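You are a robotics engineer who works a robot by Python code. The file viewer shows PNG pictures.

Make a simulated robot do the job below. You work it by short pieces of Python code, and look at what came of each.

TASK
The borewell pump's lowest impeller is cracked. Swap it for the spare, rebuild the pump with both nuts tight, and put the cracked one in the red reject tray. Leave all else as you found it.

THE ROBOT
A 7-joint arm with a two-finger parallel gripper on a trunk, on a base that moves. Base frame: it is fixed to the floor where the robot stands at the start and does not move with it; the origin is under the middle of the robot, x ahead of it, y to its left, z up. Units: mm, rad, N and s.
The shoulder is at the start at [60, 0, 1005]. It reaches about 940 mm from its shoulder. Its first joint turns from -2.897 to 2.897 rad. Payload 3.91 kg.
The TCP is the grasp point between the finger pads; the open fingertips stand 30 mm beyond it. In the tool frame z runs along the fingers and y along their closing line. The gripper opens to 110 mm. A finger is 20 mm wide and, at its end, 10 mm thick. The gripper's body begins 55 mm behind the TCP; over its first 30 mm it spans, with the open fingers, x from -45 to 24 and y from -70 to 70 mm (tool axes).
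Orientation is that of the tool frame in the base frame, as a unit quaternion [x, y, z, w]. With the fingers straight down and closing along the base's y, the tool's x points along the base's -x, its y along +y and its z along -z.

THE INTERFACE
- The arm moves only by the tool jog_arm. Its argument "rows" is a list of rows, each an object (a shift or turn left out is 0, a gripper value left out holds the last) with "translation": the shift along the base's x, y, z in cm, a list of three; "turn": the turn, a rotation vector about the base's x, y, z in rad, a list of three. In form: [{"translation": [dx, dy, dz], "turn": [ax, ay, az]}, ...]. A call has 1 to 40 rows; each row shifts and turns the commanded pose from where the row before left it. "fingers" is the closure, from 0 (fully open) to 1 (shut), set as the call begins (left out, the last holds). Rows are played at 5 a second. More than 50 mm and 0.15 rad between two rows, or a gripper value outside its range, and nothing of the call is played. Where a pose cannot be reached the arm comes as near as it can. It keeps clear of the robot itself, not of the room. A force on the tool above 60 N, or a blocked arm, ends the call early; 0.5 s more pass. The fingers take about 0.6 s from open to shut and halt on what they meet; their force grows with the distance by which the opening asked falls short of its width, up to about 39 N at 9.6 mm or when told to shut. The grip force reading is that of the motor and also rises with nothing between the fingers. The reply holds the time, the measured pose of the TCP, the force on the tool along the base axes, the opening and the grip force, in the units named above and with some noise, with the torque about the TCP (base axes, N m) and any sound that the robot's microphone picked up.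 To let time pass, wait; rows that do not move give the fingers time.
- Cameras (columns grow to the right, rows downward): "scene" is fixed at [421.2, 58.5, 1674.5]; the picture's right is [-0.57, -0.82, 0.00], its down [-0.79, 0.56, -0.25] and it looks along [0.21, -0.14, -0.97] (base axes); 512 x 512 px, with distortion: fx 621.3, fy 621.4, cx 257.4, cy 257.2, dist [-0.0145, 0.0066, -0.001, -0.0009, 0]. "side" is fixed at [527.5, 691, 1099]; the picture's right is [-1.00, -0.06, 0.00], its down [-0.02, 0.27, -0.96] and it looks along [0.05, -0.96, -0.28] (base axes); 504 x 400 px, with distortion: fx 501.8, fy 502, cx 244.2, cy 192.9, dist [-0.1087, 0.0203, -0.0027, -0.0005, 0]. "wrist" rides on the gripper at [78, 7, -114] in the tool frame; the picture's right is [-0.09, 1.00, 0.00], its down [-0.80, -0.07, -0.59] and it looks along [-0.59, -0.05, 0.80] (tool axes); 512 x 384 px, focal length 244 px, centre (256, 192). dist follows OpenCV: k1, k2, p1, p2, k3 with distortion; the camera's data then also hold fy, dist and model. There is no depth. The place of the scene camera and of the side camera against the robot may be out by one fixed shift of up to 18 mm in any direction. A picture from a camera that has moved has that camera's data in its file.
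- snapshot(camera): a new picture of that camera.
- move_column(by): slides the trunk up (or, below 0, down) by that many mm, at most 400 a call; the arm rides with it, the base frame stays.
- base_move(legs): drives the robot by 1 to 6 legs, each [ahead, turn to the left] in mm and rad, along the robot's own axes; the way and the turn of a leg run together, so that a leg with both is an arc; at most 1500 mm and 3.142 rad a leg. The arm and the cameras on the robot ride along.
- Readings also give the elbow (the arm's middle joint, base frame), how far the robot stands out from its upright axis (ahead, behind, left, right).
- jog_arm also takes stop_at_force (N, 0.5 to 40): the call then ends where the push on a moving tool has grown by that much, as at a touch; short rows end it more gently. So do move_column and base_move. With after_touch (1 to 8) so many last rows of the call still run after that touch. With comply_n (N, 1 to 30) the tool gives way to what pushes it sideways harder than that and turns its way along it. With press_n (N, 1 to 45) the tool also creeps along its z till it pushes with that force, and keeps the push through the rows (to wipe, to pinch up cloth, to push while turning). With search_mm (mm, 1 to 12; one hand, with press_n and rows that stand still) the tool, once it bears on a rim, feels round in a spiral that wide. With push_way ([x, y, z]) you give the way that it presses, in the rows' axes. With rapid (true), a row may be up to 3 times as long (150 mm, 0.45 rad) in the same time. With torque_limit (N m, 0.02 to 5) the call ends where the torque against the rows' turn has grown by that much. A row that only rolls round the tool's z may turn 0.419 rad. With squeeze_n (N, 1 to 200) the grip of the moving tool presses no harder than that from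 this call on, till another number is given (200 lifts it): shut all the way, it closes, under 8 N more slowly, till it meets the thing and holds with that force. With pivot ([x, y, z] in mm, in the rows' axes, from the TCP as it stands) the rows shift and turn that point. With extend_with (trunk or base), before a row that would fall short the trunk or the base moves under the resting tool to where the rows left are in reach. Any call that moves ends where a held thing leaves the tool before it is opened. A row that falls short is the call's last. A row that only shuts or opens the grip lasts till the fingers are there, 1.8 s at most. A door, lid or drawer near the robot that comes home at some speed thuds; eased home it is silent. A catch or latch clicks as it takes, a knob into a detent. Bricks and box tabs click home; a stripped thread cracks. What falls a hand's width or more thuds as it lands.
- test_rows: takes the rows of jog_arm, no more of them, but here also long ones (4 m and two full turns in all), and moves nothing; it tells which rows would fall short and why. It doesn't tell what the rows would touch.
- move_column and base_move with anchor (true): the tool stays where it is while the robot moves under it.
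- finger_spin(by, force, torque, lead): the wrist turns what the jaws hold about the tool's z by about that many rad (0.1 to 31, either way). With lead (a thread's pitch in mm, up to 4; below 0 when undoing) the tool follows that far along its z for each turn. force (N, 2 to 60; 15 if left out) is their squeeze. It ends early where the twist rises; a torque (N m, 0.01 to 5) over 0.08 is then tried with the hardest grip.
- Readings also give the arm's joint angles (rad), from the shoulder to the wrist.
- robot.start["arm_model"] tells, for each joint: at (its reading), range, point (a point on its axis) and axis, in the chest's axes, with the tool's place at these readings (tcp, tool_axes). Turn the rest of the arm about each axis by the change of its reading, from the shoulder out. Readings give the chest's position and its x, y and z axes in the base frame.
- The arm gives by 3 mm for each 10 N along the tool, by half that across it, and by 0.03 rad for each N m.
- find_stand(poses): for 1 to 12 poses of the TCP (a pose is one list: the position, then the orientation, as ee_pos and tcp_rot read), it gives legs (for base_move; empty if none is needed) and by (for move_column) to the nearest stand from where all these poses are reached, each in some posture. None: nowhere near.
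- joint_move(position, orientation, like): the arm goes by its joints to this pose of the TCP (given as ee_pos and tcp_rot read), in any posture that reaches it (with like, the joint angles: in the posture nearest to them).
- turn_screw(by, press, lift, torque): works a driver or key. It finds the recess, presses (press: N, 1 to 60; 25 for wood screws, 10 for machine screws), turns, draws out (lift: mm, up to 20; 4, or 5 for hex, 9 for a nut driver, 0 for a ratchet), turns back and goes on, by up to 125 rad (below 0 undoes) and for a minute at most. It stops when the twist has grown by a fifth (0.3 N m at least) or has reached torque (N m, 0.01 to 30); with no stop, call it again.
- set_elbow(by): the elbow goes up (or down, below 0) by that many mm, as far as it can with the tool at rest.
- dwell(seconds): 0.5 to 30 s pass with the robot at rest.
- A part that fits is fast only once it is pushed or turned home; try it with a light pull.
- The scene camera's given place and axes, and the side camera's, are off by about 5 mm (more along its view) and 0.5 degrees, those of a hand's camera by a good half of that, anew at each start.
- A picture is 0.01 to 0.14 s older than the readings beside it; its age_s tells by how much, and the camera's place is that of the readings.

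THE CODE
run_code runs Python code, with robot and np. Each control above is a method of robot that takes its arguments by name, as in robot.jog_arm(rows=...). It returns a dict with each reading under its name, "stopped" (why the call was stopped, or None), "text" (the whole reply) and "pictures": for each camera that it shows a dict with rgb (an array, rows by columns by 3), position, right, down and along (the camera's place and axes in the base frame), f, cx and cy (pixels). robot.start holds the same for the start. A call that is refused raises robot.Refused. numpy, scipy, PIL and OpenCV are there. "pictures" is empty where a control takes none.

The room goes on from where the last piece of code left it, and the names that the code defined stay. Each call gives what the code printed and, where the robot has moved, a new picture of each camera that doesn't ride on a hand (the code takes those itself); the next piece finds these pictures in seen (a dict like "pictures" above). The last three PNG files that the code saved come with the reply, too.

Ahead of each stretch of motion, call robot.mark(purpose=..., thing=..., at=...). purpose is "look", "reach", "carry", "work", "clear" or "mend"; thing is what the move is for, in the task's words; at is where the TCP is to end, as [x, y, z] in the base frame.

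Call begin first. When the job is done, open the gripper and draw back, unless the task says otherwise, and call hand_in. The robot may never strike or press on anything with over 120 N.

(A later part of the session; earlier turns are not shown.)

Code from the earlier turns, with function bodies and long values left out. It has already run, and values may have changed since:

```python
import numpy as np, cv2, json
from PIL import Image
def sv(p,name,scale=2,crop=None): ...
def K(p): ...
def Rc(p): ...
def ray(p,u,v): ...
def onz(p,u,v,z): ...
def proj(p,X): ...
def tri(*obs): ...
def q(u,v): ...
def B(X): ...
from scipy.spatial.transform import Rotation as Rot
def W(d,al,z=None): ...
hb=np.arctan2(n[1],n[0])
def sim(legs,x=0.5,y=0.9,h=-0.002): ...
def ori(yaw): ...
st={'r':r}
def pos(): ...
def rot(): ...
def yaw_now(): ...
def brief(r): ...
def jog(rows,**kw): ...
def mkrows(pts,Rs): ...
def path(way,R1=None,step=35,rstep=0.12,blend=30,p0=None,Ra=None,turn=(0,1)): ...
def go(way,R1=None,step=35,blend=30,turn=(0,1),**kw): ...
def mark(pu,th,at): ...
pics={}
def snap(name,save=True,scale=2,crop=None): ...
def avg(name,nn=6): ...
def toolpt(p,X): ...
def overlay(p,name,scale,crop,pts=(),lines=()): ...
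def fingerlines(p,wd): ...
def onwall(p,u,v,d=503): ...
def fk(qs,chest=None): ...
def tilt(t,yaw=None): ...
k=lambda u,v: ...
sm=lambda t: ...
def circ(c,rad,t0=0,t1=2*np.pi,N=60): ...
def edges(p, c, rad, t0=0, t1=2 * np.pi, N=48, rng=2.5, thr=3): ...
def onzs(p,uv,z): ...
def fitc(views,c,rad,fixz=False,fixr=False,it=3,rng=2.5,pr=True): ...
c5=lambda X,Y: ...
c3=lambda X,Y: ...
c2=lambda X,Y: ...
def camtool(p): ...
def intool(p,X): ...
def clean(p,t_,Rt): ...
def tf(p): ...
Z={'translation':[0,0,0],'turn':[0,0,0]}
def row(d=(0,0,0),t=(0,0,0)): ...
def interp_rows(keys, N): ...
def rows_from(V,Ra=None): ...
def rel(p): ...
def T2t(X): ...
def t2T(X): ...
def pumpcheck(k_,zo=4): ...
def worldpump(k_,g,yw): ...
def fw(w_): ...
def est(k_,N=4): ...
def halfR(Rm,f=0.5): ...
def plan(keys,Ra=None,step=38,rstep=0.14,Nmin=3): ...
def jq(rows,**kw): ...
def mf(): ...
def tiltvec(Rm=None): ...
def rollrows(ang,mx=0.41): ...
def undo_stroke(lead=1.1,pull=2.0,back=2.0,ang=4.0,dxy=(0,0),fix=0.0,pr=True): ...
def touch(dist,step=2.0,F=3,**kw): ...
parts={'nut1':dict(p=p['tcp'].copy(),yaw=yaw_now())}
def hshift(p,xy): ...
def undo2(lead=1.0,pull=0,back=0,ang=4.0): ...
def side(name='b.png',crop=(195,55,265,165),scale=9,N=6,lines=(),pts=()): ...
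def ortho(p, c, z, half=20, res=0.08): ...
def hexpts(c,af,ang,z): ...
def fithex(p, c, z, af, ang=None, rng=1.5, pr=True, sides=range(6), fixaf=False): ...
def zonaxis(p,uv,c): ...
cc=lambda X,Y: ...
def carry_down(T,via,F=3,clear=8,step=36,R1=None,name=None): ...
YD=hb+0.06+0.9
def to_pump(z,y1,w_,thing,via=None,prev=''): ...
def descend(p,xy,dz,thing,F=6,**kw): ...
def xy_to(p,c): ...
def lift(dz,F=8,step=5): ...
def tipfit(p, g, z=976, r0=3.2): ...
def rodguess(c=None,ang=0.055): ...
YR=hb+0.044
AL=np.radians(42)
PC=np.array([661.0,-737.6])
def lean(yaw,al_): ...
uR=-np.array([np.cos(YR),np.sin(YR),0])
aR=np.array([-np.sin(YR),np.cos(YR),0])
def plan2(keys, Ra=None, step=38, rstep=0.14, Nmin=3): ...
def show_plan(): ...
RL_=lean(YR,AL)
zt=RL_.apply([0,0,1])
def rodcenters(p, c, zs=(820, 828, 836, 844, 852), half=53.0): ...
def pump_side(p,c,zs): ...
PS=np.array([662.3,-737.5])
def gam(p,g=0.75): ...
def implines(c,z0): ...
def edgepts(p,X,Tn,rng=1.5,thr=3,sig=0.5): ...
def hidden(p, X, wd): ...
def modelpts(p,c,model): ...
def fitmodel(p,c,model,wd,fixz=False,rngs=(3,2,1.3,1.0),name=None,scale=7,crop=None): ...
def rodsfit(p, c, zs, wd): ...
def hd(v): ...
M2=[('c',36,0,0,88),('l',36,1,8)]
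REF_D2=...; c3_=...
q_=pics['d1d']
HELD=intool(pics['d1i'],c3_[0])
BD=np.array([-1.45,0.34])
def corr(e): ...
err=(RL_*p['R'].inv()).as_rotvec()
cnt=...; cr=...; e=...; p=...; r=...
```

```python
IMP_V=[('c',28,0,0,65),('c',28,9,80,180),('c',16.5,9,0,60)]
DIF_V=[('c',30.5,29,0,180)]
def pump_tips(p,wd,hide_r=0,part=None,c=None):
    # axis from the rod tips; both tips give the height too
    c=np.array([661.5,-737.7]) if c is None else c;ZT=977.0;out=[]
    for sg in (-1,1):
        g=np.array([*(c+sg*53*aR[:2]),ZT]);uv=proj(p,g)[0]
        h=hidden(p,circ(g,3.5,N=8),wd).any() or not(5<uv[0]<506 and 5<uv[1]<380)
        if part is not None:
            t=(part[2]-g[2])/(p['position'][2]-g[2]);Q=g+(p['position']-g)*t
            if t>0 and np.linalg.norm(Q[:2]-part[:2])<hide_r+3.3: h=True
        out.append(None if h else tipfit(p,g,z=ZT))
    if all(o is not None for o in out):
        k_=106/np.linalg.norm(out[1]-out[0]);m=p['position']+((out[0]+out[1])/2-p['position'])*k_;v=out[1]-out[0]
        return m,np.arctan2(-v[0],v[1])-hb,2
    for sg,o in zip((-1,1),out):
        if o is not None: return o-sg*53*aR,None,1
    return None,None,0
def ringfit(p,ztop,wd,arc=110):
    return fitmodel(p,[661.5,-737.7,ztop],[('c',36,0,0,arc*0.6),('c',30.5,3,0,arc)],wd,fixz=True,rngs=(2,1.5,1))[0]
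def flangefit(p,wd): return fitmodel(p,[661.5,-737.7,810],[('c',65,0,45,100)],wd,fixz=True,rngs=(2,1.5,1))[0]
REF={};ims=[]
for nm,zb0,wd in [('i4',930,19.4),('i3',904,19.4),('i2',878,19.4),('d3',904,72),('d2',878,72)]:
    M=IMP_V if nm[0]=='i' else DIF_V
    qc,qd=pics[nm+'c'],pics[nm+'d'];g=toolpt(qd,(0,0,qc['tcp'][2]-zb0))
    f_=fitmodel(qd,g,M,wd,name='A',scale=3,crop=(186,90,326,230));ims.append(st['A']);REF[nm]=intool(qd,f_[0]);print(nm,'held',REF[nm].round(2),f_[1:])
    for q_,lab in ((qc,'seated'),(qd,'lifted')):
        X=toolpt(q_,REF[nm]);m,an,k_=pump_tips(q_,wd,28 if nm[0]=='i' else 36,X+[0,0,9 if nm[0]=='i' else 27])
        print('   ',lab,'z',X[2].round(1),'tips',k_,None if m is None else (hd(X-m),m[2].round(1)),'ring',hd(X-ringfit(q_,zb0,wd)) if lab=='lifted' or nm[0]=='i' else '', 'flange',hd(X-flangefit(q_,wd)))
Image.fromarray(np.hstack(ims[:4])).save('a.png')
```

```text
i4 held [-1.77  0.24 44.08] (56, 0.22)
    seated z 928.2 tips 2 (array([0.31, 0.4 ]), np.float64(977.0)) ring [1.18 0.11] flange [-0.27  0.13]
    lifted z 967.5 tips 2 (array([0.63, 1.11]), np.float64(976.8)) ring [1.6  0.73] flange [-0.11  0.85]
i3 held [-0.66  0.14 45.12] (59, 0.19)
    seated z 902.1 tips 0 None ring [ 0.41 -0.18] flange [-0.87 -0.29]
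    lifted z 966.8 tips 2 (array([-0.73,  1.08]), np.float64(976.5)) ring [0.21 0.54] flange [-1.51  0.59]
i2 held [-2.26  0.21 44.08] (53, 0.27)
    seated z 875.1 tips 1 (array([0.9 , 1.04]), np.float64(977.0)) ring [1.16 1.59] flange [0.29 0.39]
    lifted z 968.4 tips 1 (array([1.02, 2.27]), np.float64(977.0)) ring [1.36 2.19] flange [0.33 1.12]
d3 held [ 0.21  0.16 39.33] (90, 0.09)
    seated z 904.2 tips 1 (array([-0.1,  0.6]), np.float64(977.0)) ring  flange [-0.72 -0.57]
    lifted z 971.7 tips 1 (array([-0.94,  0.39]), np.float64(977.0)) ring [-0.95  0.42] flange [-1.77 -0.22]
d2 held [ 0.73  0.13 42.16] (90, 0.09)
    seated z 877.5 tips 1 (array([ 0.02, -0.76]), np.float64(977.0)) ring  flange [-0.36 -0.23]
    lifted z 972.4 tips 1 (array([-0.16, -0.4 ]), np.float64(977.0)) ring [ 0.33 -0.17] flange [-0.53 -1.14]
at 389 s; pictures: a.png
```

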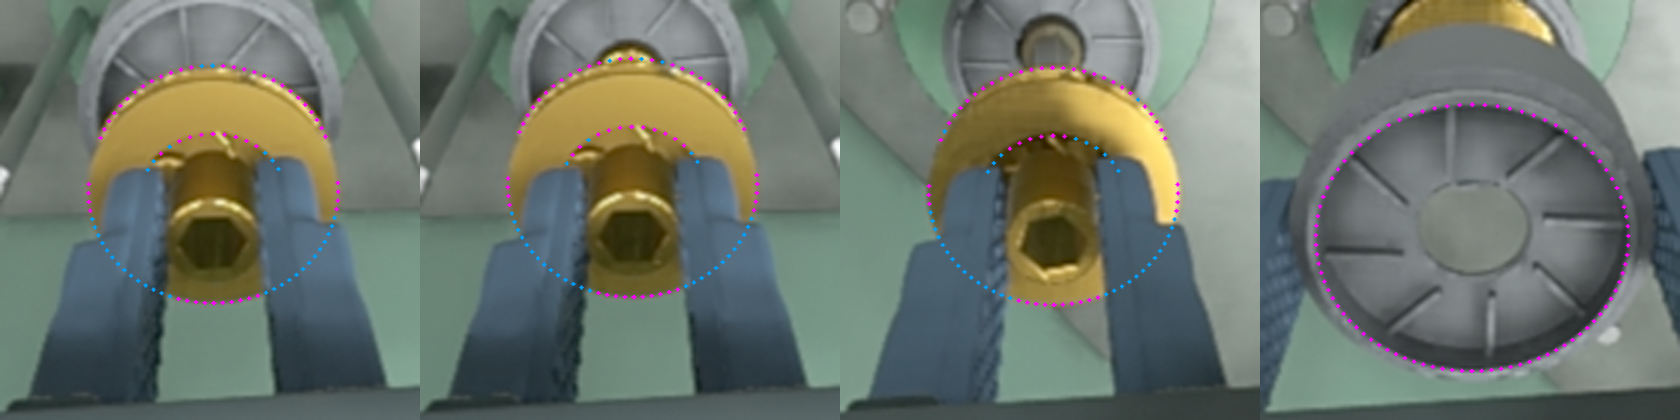

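```python
mark('clear','lowest diffuser',pos()-42*zt);jq([Z],fingers=fw(75.5))
r=jog([row(-zt*x) for x in (3,5,5,5,5)],stop_at_force=5)
p=est('d1m',4)
if r['stopped'] is None:
    PRE=parts['I2']['p']+[0,0,32]
    rows=plan2([(0,p['tcp'],YR,AL),(0.2,p['tcp']-30*zt,YR+0.03,AL*0.95),(0.75,W(225,-712,915),YD-0.12,0.08),(1,PRE,YD,0)],Rot.concatenate([p['R'],RL_]).mean(),rstep=0.145)
    t_=robot.test_rows(rows=rows)['text'];print(len(rows),t_)
    if 'every row' in t_:
        mark('reach','second impeller',PRE);jog(rows,fingers=fw(34));print(st['r']['joint angles'],tiltvec())
        p=est('i2f',6);g=parts['I2']['p']+ori(YD).apply(REF['i2'])
        f_=fitmodel(p,g,IMP_V,34,name='A',scale=6,rngs=(4,3,2,1.3,1));print(f_,g,intool(p,f_[0])-REF['i2'])
        hx=fithex(p,f_[0],f_[0][2]+26,12.6,ang=0.03)
        Image.fromarray(st['A']).save('a.png')
sv(gam(pics['d1m']),'b.png',4,(150,40,370,220))
```

```text
t 391.2 p [628.5, -725.9, 903.6] B [ 369. -633.] q [0.151, 0.921, -0.059, 0.355] F [0.1, -0.2, 0.0] T [0.02, -0.01, -0.01] w 75.3 gf 0.1 stop None
    {"joints allow a turn about the tool's z of": [1.745, -4.887], 'stops so far': 1}
18 every row is in reach
t 395.2 p [452.1, -754.5, 873.6] B [ 215. -723.] q [-0.292, 0.956, -0.001, -0.002] F [0.5, 0.7, -1.0] T [0.02, -0.02, -0.01] w 33.5 gf 0.0 stop None
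    {"joints allow a turn about the tool's z of": [3.665, -2.793], 'stops so far': 1}
[-1.988, -1.037, -1.78, 2.005, -1.143, 1.187, -0.202] [-0.00308245  0.00324258  0.        ]
(array([ 450.39247456, -753.45068202,  798.92995928]), 68, 0.14) [ 452.01640143 -752.92517494  797.91297144] [ 1.75818659  1.63290684 30.80096319]
hex c [ 450.14 -753.74] ang deg 1.4 af 12.39 score 12.22
at 395 s; pictures: scene, side, a.png, b.png
```

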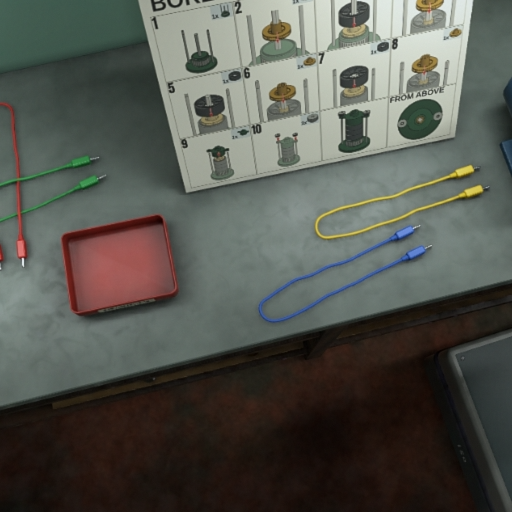

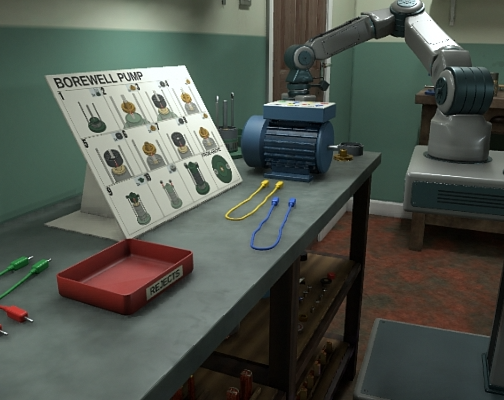

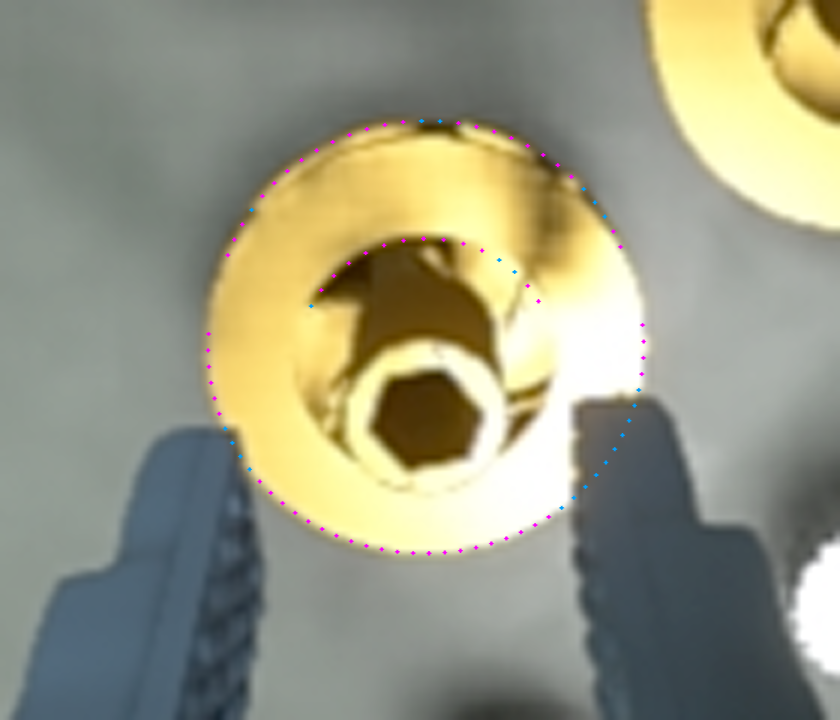

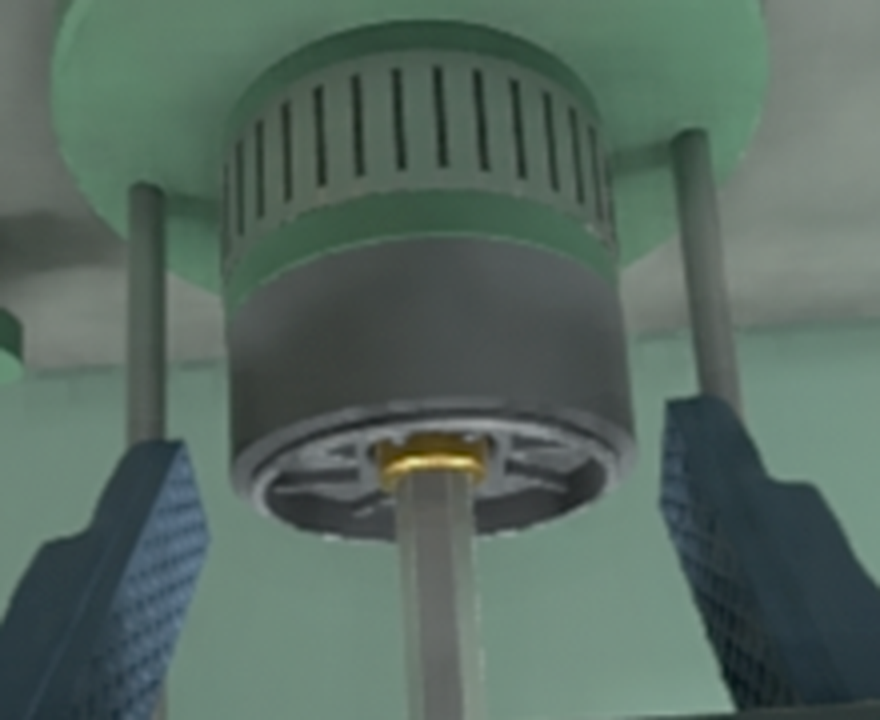

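```python
def pick(p,e_,thing,M,ref,wo,wc,tol=2.5):
    r=descend(p,e_[:2],-e_[2],thing,F=5)
    if r['stopped']: return None
    q_=est('tmp',4);f_=fitmodel(q_,toolpt(q_,ref),M,wo);e2=intool(q_,f_[0])-ref;print('before grip',e2.round(2),f_[1:])
    if np.abs(e2[:2]).max()>tol: return None
    jog([row(hshift(q_,(0,0.7*e2[1]))),Z,Z,Z],fingers=fw(wc));return q_
def to_hover(q_,T,y1,thing,zt_=None):
    mark('carry',thing,T);s0=q_['tcp'];b0=B(s0);y0=yaw_now()
    keys=[(0,s0,y0),(0.2,s0+[0,0,55],y0),(0.58,W(0.45*b0[0]+0.55*300,0.45*b0[1]+0.55*-650,T[2]-18),y0+(y1-y0)*0.6),(0.82,W(352,-635,T[2]+8),y1),(1,T,y1)]
    rows=plan(keys,halfR(q_['R']),step=38,rstep=0.145)
    t_=robot.test_rows(rows=rows)['text']
    if 'every row' not in t_: print(t_);return False
    r=jog(rows);print(st['r']['joint angles'],tiltvec().round(3));return r['stopped'] is None
def measure(nm,k_,zb0,wd,held=None):
    p=est(k_,8);M=IMP_V if nm[0]=='i' else DIF_V
    if held is None:
        f_=fitmodel(p,toolpt(p,REF[nm]),M,wd,name='A',scale=5,crop=(146,40,366,230),rngs=(4,3,2,1.3,1));held=intool(p,f_[0]);print('held',held.round(2),'vs',REF[nm].round(2),f_[1:])
    X=toolpt(p,held);m,an,n_=pump_tips(p,wd,28 if nm[0]=='i' else 36,X+[0,0,9 if nm[0]=='i' else 27])
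    o=dict(tips=None if m is None else hd(X-m),ring=hd(X-ringfit(p,zb0,wd)),flange=hd(X-flangefit(p,wd)),z=X[2].round(1),n=n_,an=an,tilt=tiltvec(p['R']).round(4),yaw=round(yaw_now()-hb,4));print(o)
    return p,held,o
q_=pick(p,np.array([1.3,1.6,32.0]),'second impeller',IMP_V,REF['i2'],33.5,12)
if q_ is not None and to_hover(q_,pics['i2d']['tcp']+[0,0,0],YD+0.019,'second impeller'):
    p,held,o=measure('i2','i2g',878,19.4)
    Image.fromarray(st['A']).save('a.png')
    sv(np.hstack([pics[k_]['rgb'][40:230,150:370] for k_ in ['i2d','i2g']]),'b.png',3.6)
```

```text
t 396.9 p [448.2, -754.1, 841.6] B [ 211. -724.] q [-0.292, 0.956, 0.001, 0.0] F [0.2, 0.1, -0.9] T [0.03, 0.01, -0.01] w 33.5 gf 0.1 stop None
    {"joints allow a turn about the tool's z of": [3.665, -2.793], 'stops so far': 1}
before grip [-1.01  0.13  0.95] (51, 0.18)
t 398.1 p [448.2, -754.1, 841.6] B [ 211. -724.] q [-0.292, 0.956, 0.001, 0.0] F [-0.6, 0.2, 0.6] T [-0.02, 0.0, 0.02] w 19.2 gf 29.9 stop None
    {'mean force': [-0.34, 0.48, 0.31], "joints allow a turn about the tool's z of": [3.665, -2.793], 'stops so far': 1}
t 401.4 p [661.7, -736.3, 1012.4] B [ 404. -631.] q [-0.3, 0.954, 0.0, -0.002] F [-0.6, -0.2, -1.3] T [0.04, 0.01, -0.02] w 19.2 gf 29.6 stop None
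    {"joints allow a turn about the tool's z of": [3.665, -2.618], 'stops so far': 1}
[-2.597, -1.075, -1.819, 1.061, -1.025, 1.62, -0.464] [-0.001  0.004  0.   ]
held [-2.85  0.19 45.07] vs [-2.26  0.21 44.08] (57, 0.32)
{'tips': array([1.51, 2.8 ]), 'ring': array([1.1, 3.2]), 'flange': array([0.58, 2.36]), 'z': np.float64(967.6), 'n': 1, 'an': None, 'tilt': array([-0.0012,  0.0038,  0.    ]), 'yaw': np.float64(0.9776)}
at 401 s; pictures: scene, side, a.png, b.png
```

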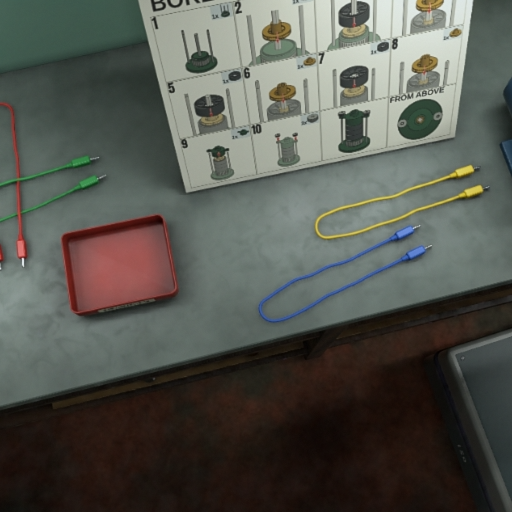

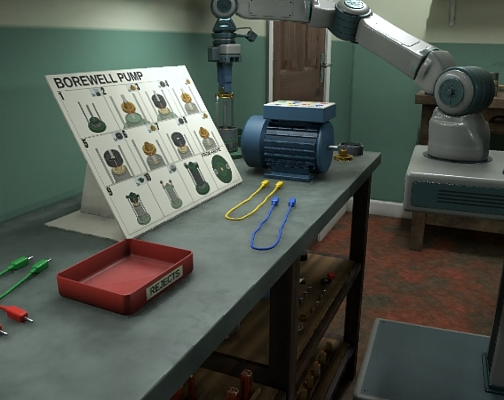

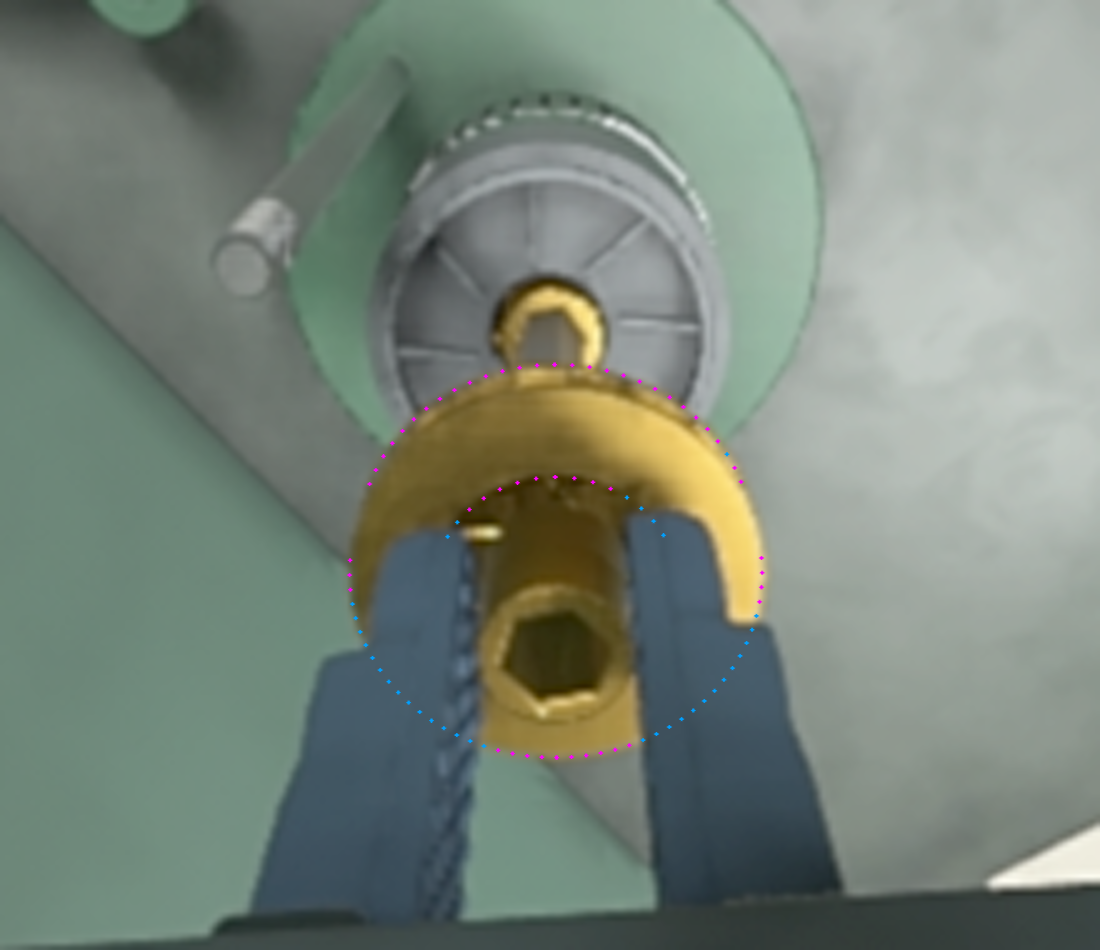

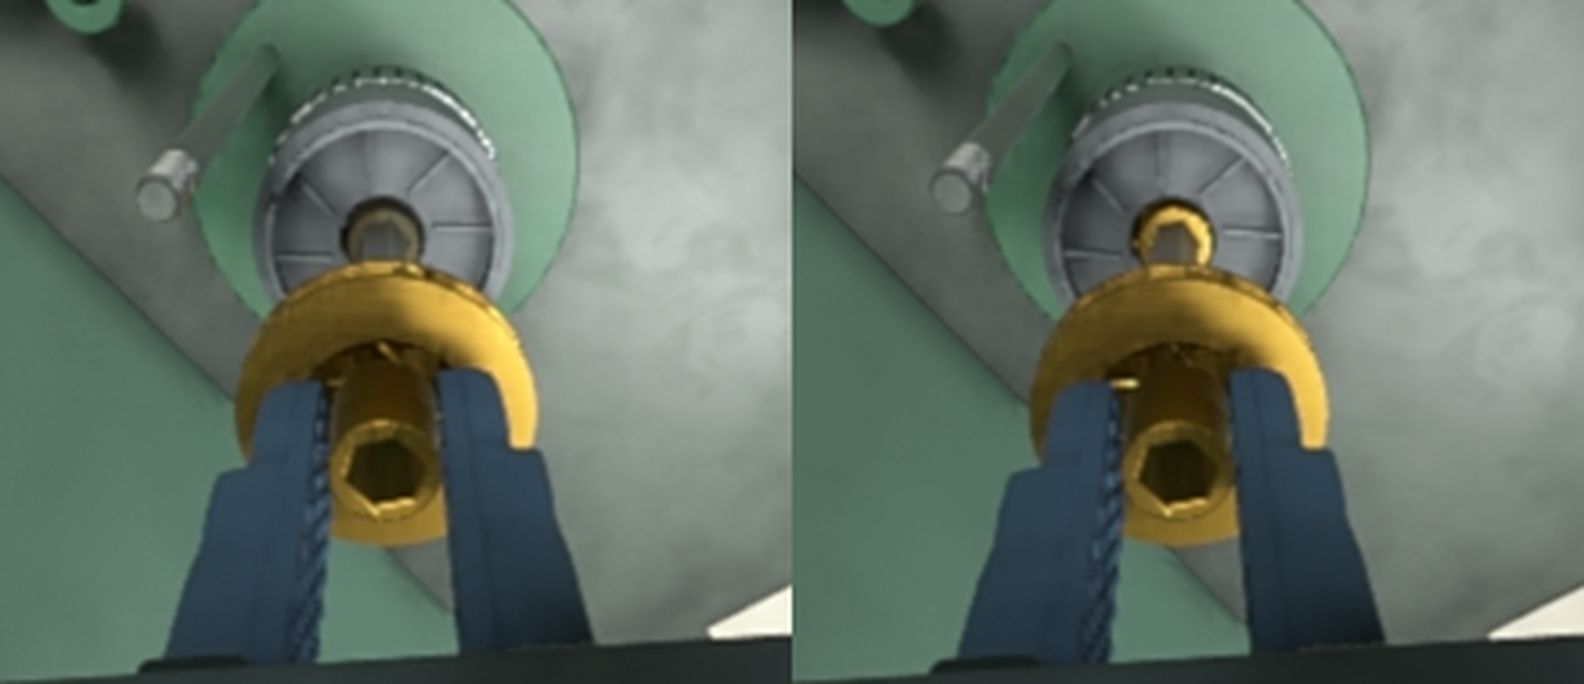

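```python
BI={'i2':dict(tips=np.array([0.9,1.04]),ring=np.array([1.16,1.59]),flange=np.array([0.29,0.39])),
    'i4':dict(tips=np.array([0.31,0.4]),ring=np.array([1.18,0.11]),flange=np.array([-0.27,0.13])),
    'd':dict(tips=np.array([0.,0.]),ring=np.array([0.2,0.1]),flange=np.array([-0.55,-0.4]))}
BI['i3']=dict(tips=np.array([0.0,0.3]),ring=np.array([0.8,-0.05]),flange=np.array([-0.6,-0.1]))
def offs(o,b):
    E=[(o[k_]-b[k_],w_) for k_,w_ in (('tips',2),('ring',1),('flange',1)) if o[k_] is not None]
    return sum(e*w_ for e,w_ in E)/sum(w_ for e,w_ in E)
e=offs(o,BI['i2']);print(e)
mark('work','second impeller',parts['I2']['grip']+[0,0,1])
r=jog([row(corr(e)*0.6+[0,0,-3]),row(corr(e)*0.4+[0,0,-3])],stop_at_force=4)
p,held,o=measure('i2','i2h',878,19.4,held);e=offs(o,BI['i2']);print(e)
if r['stopped'] is None and np.abs(e).max()<2:
    r=jog([row(corr(e)+[0,0,-0.8])]+[row((0,0,-1.5))]*7+[row((0,0,-3))]*2+[Z,Z],stop_at_force=5)
    p,_,o=measure('i2','i2i',878,19.4,held);print(offs(o,BI['i2']))
sv(p,'a.png',4,(150,40,370,230))
```

```text
[0.3625 1.775 ]
t 402.3 p [659.5, -737.9, 1004.6] B [ 403. -633.] q [-0.3, 0.954, 0.0, -0.001] F [-0.1, 0.7, -0.3] T [0.01, 0.02, 0.01] w 19.2 gf 29.3 stop None
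    {"joints allow a turn about the tool's z of": [3.665, -2.618], 'stops so far': 1}
{'tips': array([-0.6 ,  0.76]), 'ring': array([-0.25,  1.51]), 'flange': array([-0.9,  0.5]), 'z': np.float64(960.0), 'n': 1, 'an': None, 'tilt': array([-0.0012,  0.0029,  0.    ]), 'yaw': np.float64(0.9776)}
[-1.4    -0.1325]
t 404.7 p [659.7, -739.6, 997.1] B [ 403. -634.] q [-0.3, 0.954, -0.001, -0.005] F [-1.9, -1.1, -0.1] T [-0.08, 0.07, 0.02] w 19.2 gf 29.7 stop stopped in row 9: the force on the tool changed by as much as was asked; the commanded pose now lies on the row's line, as far along as the tool got
    {"joints allow a turn about the tool's z of": [3.665, -2.618], 'stops so far': 1, 'stopped in row 9': "the force on the tool changed by as much as was asked; the commanded pose now lies on the row's line, as far along as the tool got"}
{'tips': array([0.86, 0.83]), 'ring': array([0.74, 1.42]), 'flange': array([0.23, 0.54]), 'z': np.float64(952.4), 'n': 1, 'an': None, 'tilt': array([-0.0046,  0.0073,  0.    ]), 'yaw': np.float64(0.9776)}
[-0.14 -0.11]
at 405 s; pictures: scene, side, a.png
```

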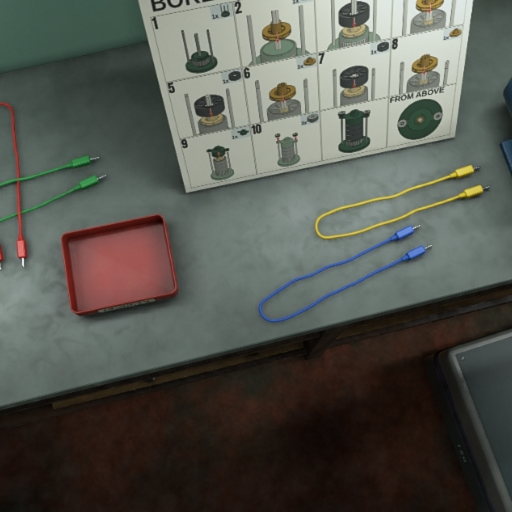

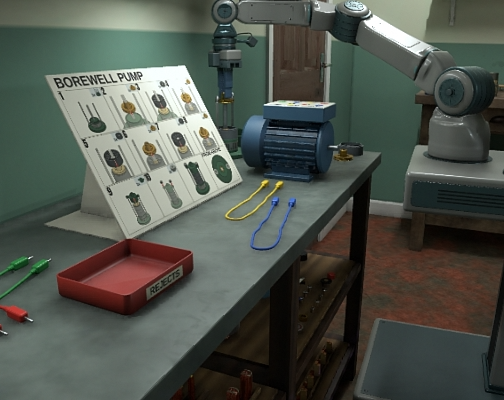

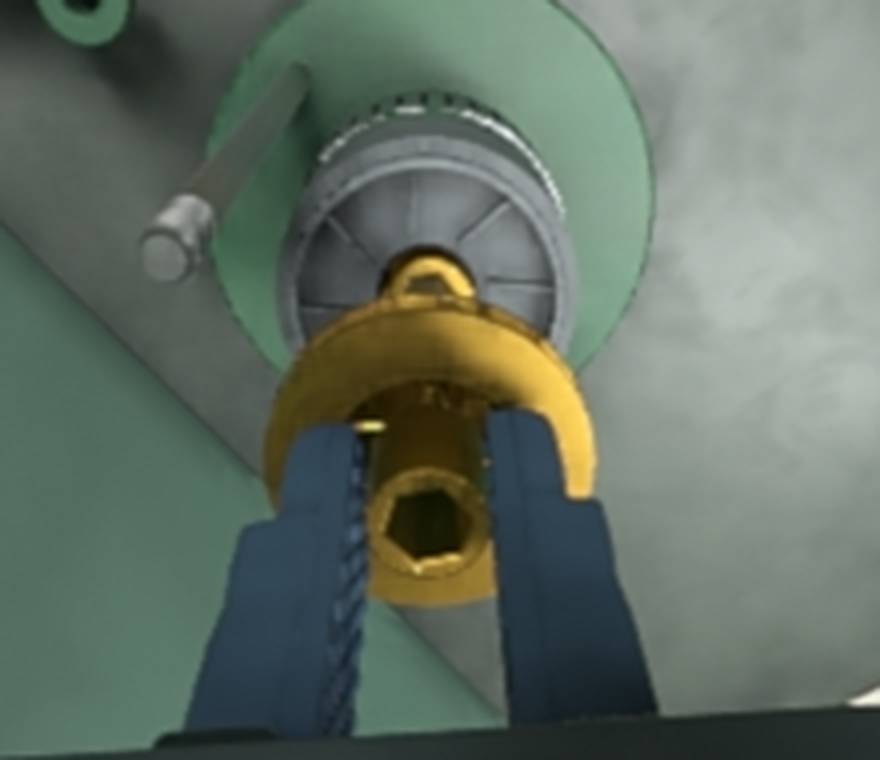

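```python
def slide(zfinal,F=7,margin=7,fs=0.15):
    f=np.array(st['r']['ft_force']);dz=zfinal+margin-pos()[2];N=max(1,int(np.ceil((-dz-2)/4.7)))
    r=jog([row((fs*f[0],fs*f[1],-2),-0.4*tiltvec())]+[row((0,0,(dz+2)/N))]*N,stop_at_force=F)
    if r['stopped'] is None: r=touch(margin+7,step=1.5,F=5)
    return r
r=slide(920)
p=est('i2j',4)
sv(np.hstack([pics[k_]['rgb'][40:230,150:370] for k_ in ['i2c','i2j']]),'a.png',3.6)
print(hd(toolpt(p,held)-ringfit(p,878,19.4)),toolpt(p,held))
```

```text
t 408.2 p [660.3, -739.1, 929.0] B [ 404. -634.] q [-0.298, 0.955, -0.001, 0.001] F [-2.3, -1.5, -1.3] T [-0.03, 0.13, 0.02] w 19.2 gf 29.4 stop None
    {"joints allow a turn about the tool's z of": [3.665, -2.618], 'stops so far': 1}
t 410.3 p [660.7, -739.9, 919.8] B [ 404. -634.] q [-0.298, 0.954, 0.0, -0.001] F [-4.1, -0.2, 0.6] T [0.03, 0.06, 0.03] w 19.4 gf 24.1 stop stopped in row 8: the force on the tool changed by as much as was asked; the commanded pose now lies on the row's line, as far along as the tool got
    {"joints allow a turn about the tool's z of": [3.665, -2.618], 'stops so far': 1, 'stopped in row 8': "the force on the tool changed by as much as was asked; the commanded pose now lies on the row's line, as far along as the tool got"}
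[0.75 1.2 ] [ 663.43027544 -738.13413617  875.52332495]
at 410 s; pictures: scene, side, a.png
```

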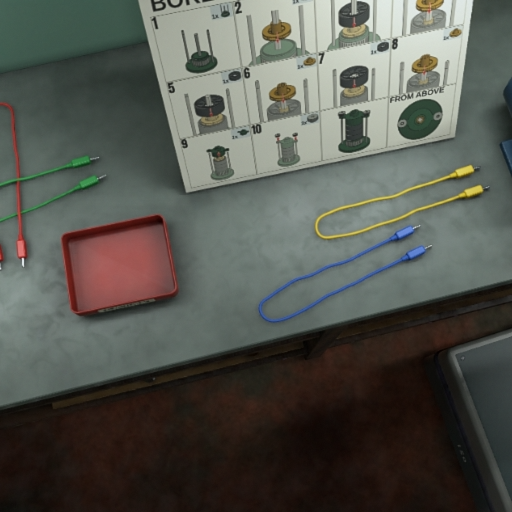

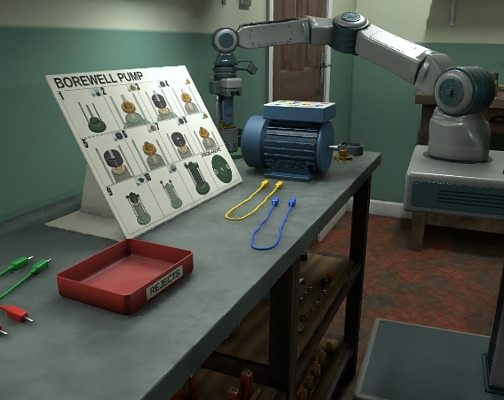

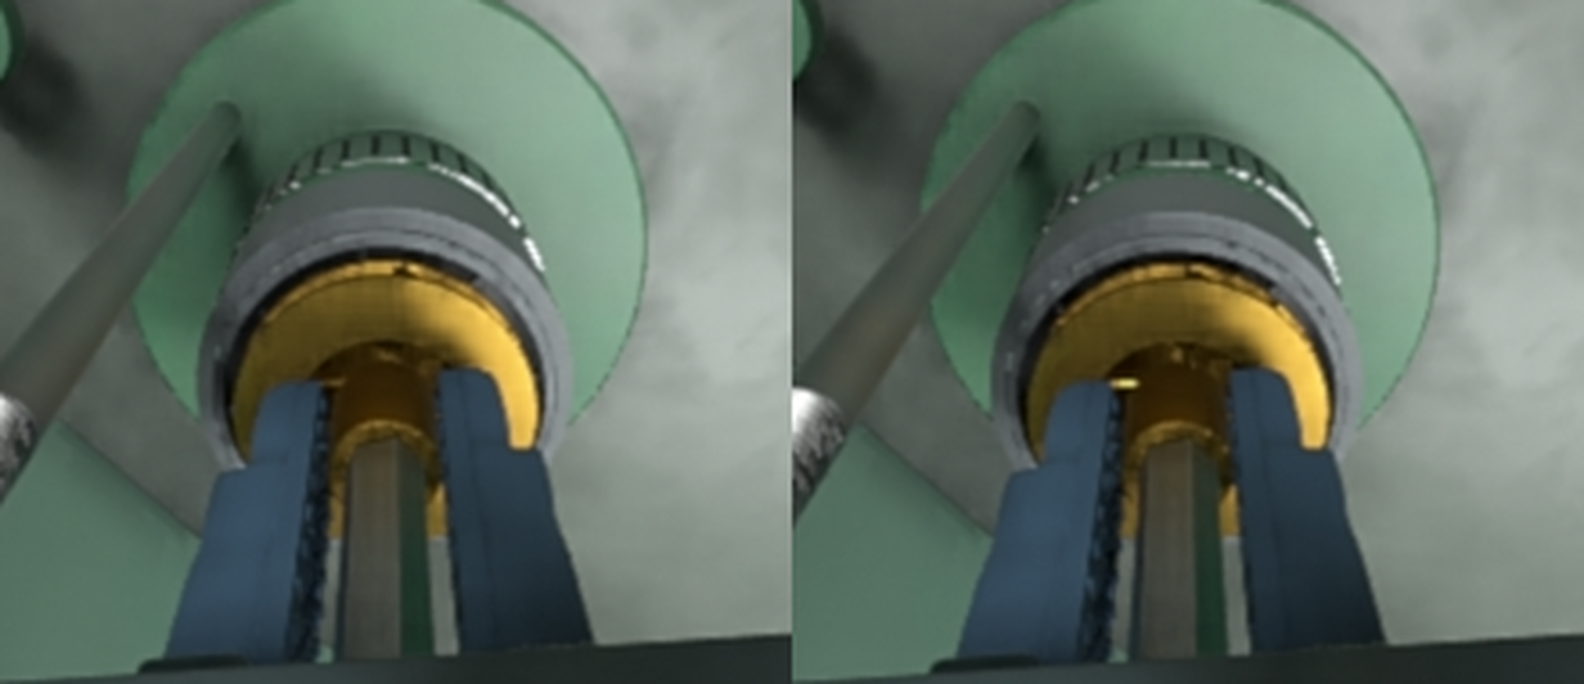

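```python
def leave(thing,wrel,ztop=1014):
    mark('clear',thing,[*pos()[:2],ztop]);jq([Z],fingers=fw(wrel))
    dz=ztop-pos()[2];N=max(3,int(np.ceil(dz/22))+1);w_=np.r_[0.4,np.ones(N-2),0.7];w_/=w_.sum()
    return jq([row((0,0,dz*x)) for x in w_])
def to_part(T,y1,wo,thing):
    p=est('top_'+thing,3);s0=p['tcp'];y0=yaw_now();b1=B(T);mark('reach',thing,T)
    keys=[(0,s0,y0),(0.25,W(335,-642,s0[2]+4),y0+(y1-y0)*0.15),(0.72,W(0.85*b1[0]+0.15*335,0.85*b1[1]-0.15*642,T[2]+62),y0+(y1-y0)*0.85),(1,T,y1)]
    rows=plan(keys,halfR(p['R']),step=42,rstep=0.145)
    t_=robot.test_rows(rows=rows)['text']
    if 'every row' not in t_: print(t_);return False
    r=jog(rows,fingers=fw(wo));print(len(rows),st['r']['joint angles'],tiltvec().round(3));return r['stopped'] is None
leave('second impeller',34)
if to_part(parts['D2']['p']+[0,0,30],YD,84,'middle diffuser'):
    p=est('d2f',6);g=parts['D2']['p']+ori(YD).apply(REF['d2'])
    f_=fitmodel(p,g,DIF_V,84,name='A',scale=5,crop=(146,40,366,230),rngs=(4,3,2,1.3,1));print(f_,g,intool(p,f_[0])-REF['d2'],p['tcp'][2]-parts['D2']['p'][2])
    Image.fromarray(st['A']).save('a.png')
```

```text
t 416.4 p [379.5, -818.0, 871.1] B [ 170. -808.] q [-0.295, 0.955, -0.001, -0.001] F [0.0, 0.3, 0.3] T [-0.01, -0.02, 0.02] w 84.3 gf 0.1 stop None
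    {"joints allow a turn about the tool's z of": [3.84, -2.618], 'stops so far': 1}
15 [-1.737, -1.042, -1.752, 2.07, -1.162, 1.185, -0.384] [-0.003  0.001  0.   ]
(array([ 380.58825928, -818.47225731,  799.38536649]), 90, 0.09) [ 381.60689036 -818.64558632  800.0926283 ] [-1.81021895 -1.07902715 29.57438394] 28.86950826146233
at 416 s; pictures: scene, side, a.png
```

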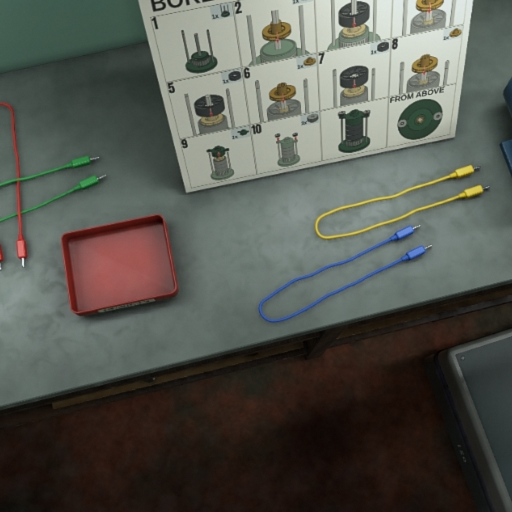

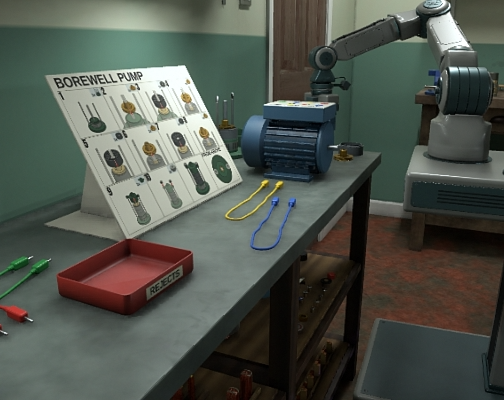

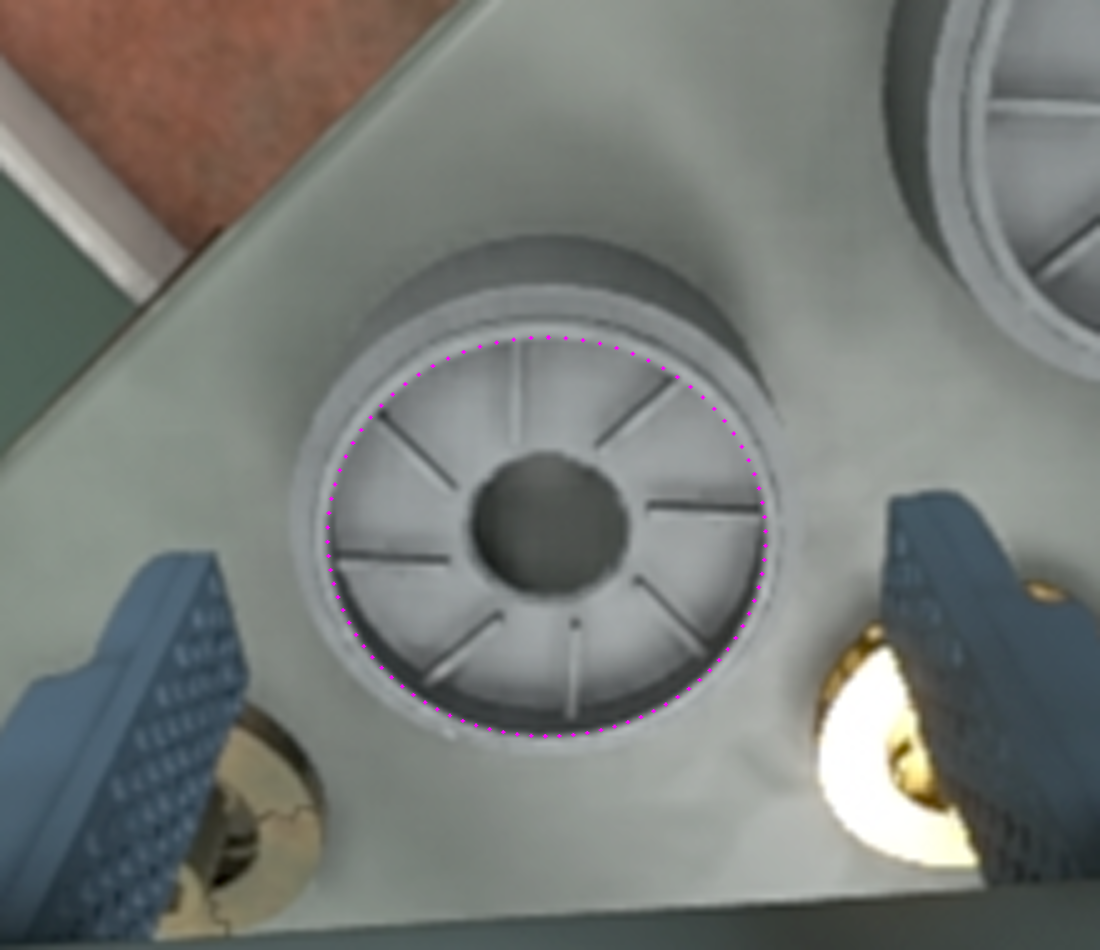

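```python
def seat_diff(nm,zb0,thing,tag):
    p,held,o=measure(nm,tag+'1',zb0,72);e=offs(o,BI['d']);print(e)
    if np.abs(e).max()>4: return None
    zf=zb0+held[2];mark('work',thing,[*PC,zf])
    dz=zf+12.5-p['tcp'][2];N=int(np.ceil((-dz-3)/4.8))
    r=jog([row(corr(e)+[0,0,-3],-0.5*tiltvec(p['R']))]+[row((0,0,(dz+3)/N))]*N,stop_at_force=5)
    p,held,o=measure(nm,tag+'2',zb0,72,held);o['ring']=o['flange']-BI['d']['flange']+BI['d']['ring'];e=offs(o,BI['d']);print(e)
    return p,held,e,r
q_=pick(p,intool(p,f_[0])-REF['d2'],'middle diffuser',DIF_V,REF['d2'],84,65)
if q_ is not None and to_hover(q_,pics['d2d']['tcp']+[0,0,1],YD,'middle diffuser'):
    out=seat_diff('d2',878,'middle diffuser','d2s')
    if out: p,held,e,r=out;sv(gam(p),'a.png',4,(110,30,410,240))
```

```text
t 418.1 p [384.0, -817.9, 841.9] B [ 174. -807.] q [-0.295, 0.955, 0.0, 0.0] F [0.2, -0.7, -0.2] T [0.02, -0.02, -0.01] w 84.3 gf 0.0 stop None
    {"joints allow a turn about the tool's z of": [3.84, -2.618], 'stops so far': 1}
before grip [1.72 0.68 1.45] (90, 0.1)
t 419.3 p [384.8, -818.5, 843.0] B [ 175. -807.] q [-0.291, 0.957, 0.0, 0.0] F [-0.5, 0.0, 0.7] T [-0.01, -0.03, 0.0] w 71.4 gf 26.2 stop None
    {'mean force': [0.31, -0.01, 0.14], "joints allow a turn about the tool's z of": [3.84, -2.618], 'stops so far': 1}
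t 423.4 p [659.4, -739.0, 1013.8] B [ 403. -634.] q [-0.29, 0.957, 0.002, 0.002] F [1.4, 0.3, -0.1] T [0.01, 0.03, 0.0] w 71.4 gf 25.5 stop None
    {"joints allow a turn about the tool's z of": [3.665, -2.618], 'stops so far': 1}
[-2.585, -1.061, -1.829, 1.073, -1.002, 1.6, -0.45] [ 0.005 -0.003  0.   ]
held [ 2.54  0.14 43.17] vs [ 0.73  0.13 42.16] (90, 0.09)
{'tips': array([-3.46, -3.47]), 'ring': array([-2.93, -2.87]), 'flange': array([-3.38, -3.87]), 'z': np.float64(971.7), 'n': 2, 'an': np.float64(0.0477937667185771), 'tilt': array([ 0.0059, -0.0046,  0.    ]), 'yaw': np.float64(0.9567)}
[-3.22  -3.345]
t 427.5 p [663.2, -735.3, 932.9] B [ 405. -629.] q [-0.291, 0.957, -0.001, 0.0] F [0.2, 0.8, -0.8] T [0.01, -0.04, 0.02] w 71.4 gf 25.7 stop None
    {"joints allow a turn about the tool's z of": [3.665, -2.618], 'stops so far': 1}
{'tips': array([0.58, 1.16]), 'ring': array([0.05, 1.21]), 'flange': array([0.37, 1.3 ]), 'z': np.float64(890.9), 'n': 1, 'an': None, 'tilt': array([-0.0021, -0.0006,  0.    ]), 'yaw': np.float64(0.9586)}
[0.75 1.43]
at 427 s; pictures: scene, side, a.png
```

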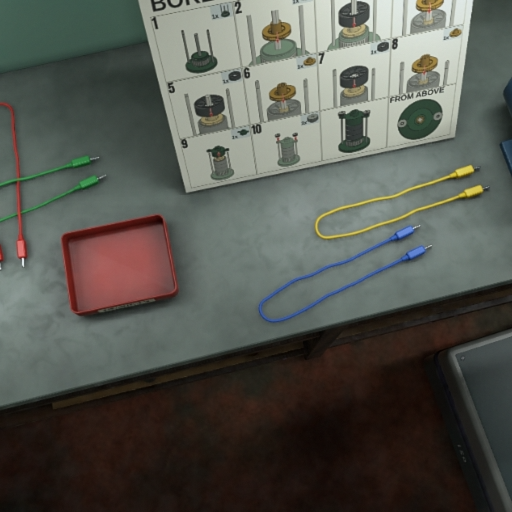

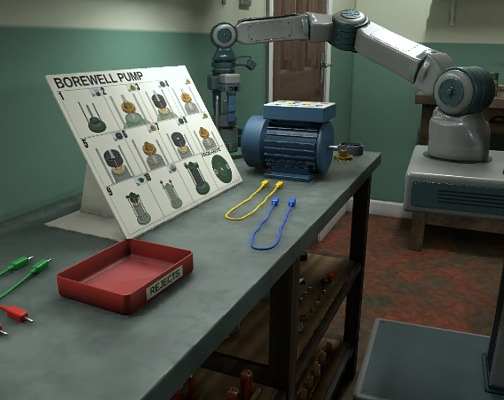

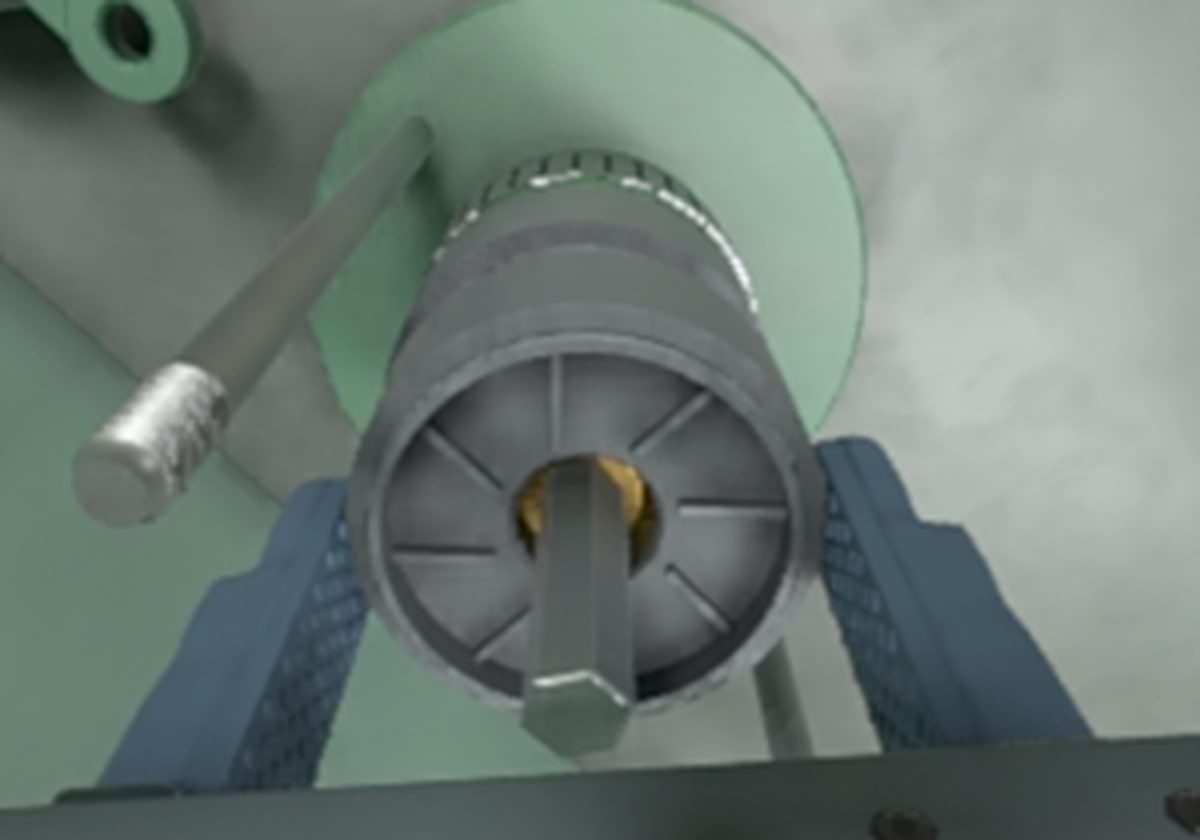

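```python
def finish_diff(nm,zb0,held,e,tag):
    r=jog([row(0.8*corr(e)+[0,0,-1]),row((0,0,-2.5)),row((0,0,-2.5)),row((0,0,-1))],stop_at_force=4)
    p,held,o=measure(nm,tag+'3',zb0,72,held);o['ring']=o['flange']-BI['d']['flange']+BI['d']['ring'];e=offs(o,BI['d']);print(e)
    if r['stopped'] is None and np.abs(e).max()<2.2:
        r=jog([row(0.8*corr(e)+[0,0,-0.5])]+[row((0,0,-1.2))]*10,stop_at_force=6)
        p,held,o=measure(nm,tag+'4',zb0,72,held)
    return p
p=finish_diff('d2',878,held,e,'d2s')
sv(np.hstack([gam(q_)['rgb'][40:240,150:370] for q_ in [pics['d2c'],p]]),'a.png',3.6)
_=side(crop=(195,85,260,165),scale=12)
```

```text
t 428.7 p [663.0, -737.5, 925.6] B [ 406. -631.] q [-0.291, 0.957, -0.002, -0.001] F [-0.9, 0.6, -0.3] T [-0.02, 0.02, 0.0] w 71.4 gf 25.8 stop None
    {"joints allow a turn about the tool's z of": [3.665, -2.618], 'stops so far': 1}
{'tips': array([ 0.22, -1.37]), 'ring': array([-0.64, -1.68]), 'flange': array([-0.33, -1.46]), 'z': np.float64(883.4), 'n': 1, 'an': None, 'tilt': array([-0.0037, -0.0003,  0.    ]), 'yaw': np.float64(0.9586)}
[ 0.22  -1.215]
t 431.2 p [663.9, -736.2, 921.4] B [ 406. -630.] q [-0.291, 0.957, 0.0, 0.0] F [0.1, 0.0, 0.0] T [0.02, 0.02, 0.02] w 71.4 gf 25.1 stop stopped in row 10: the force on the tool changed by as much as was asked; the commanded pose now lies on the row's line, as far along as the tool got
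    {"joints allow a turn about the tool's z of": [3.665, -2.618], 'stops so far': 1, 'stopped in row 10': "the force on the tool changed by as much as was asked; the commanded pose now lies on the row's line, as far along as the tool got"}
{'tips': array([-0.05, -0.08]), 'ring': array([-0.49, -0.61]), 'flange': array([-0.03, -0.81]), 'z': np.float64(878.5), 'n': 1, 'an': None, 'tilt': array([-0.001 , -0.0009,  0.    ]), 'yaw': np.float64(0.9586)}
at 431 s; pictures: scene, side, a.png, b.png
```

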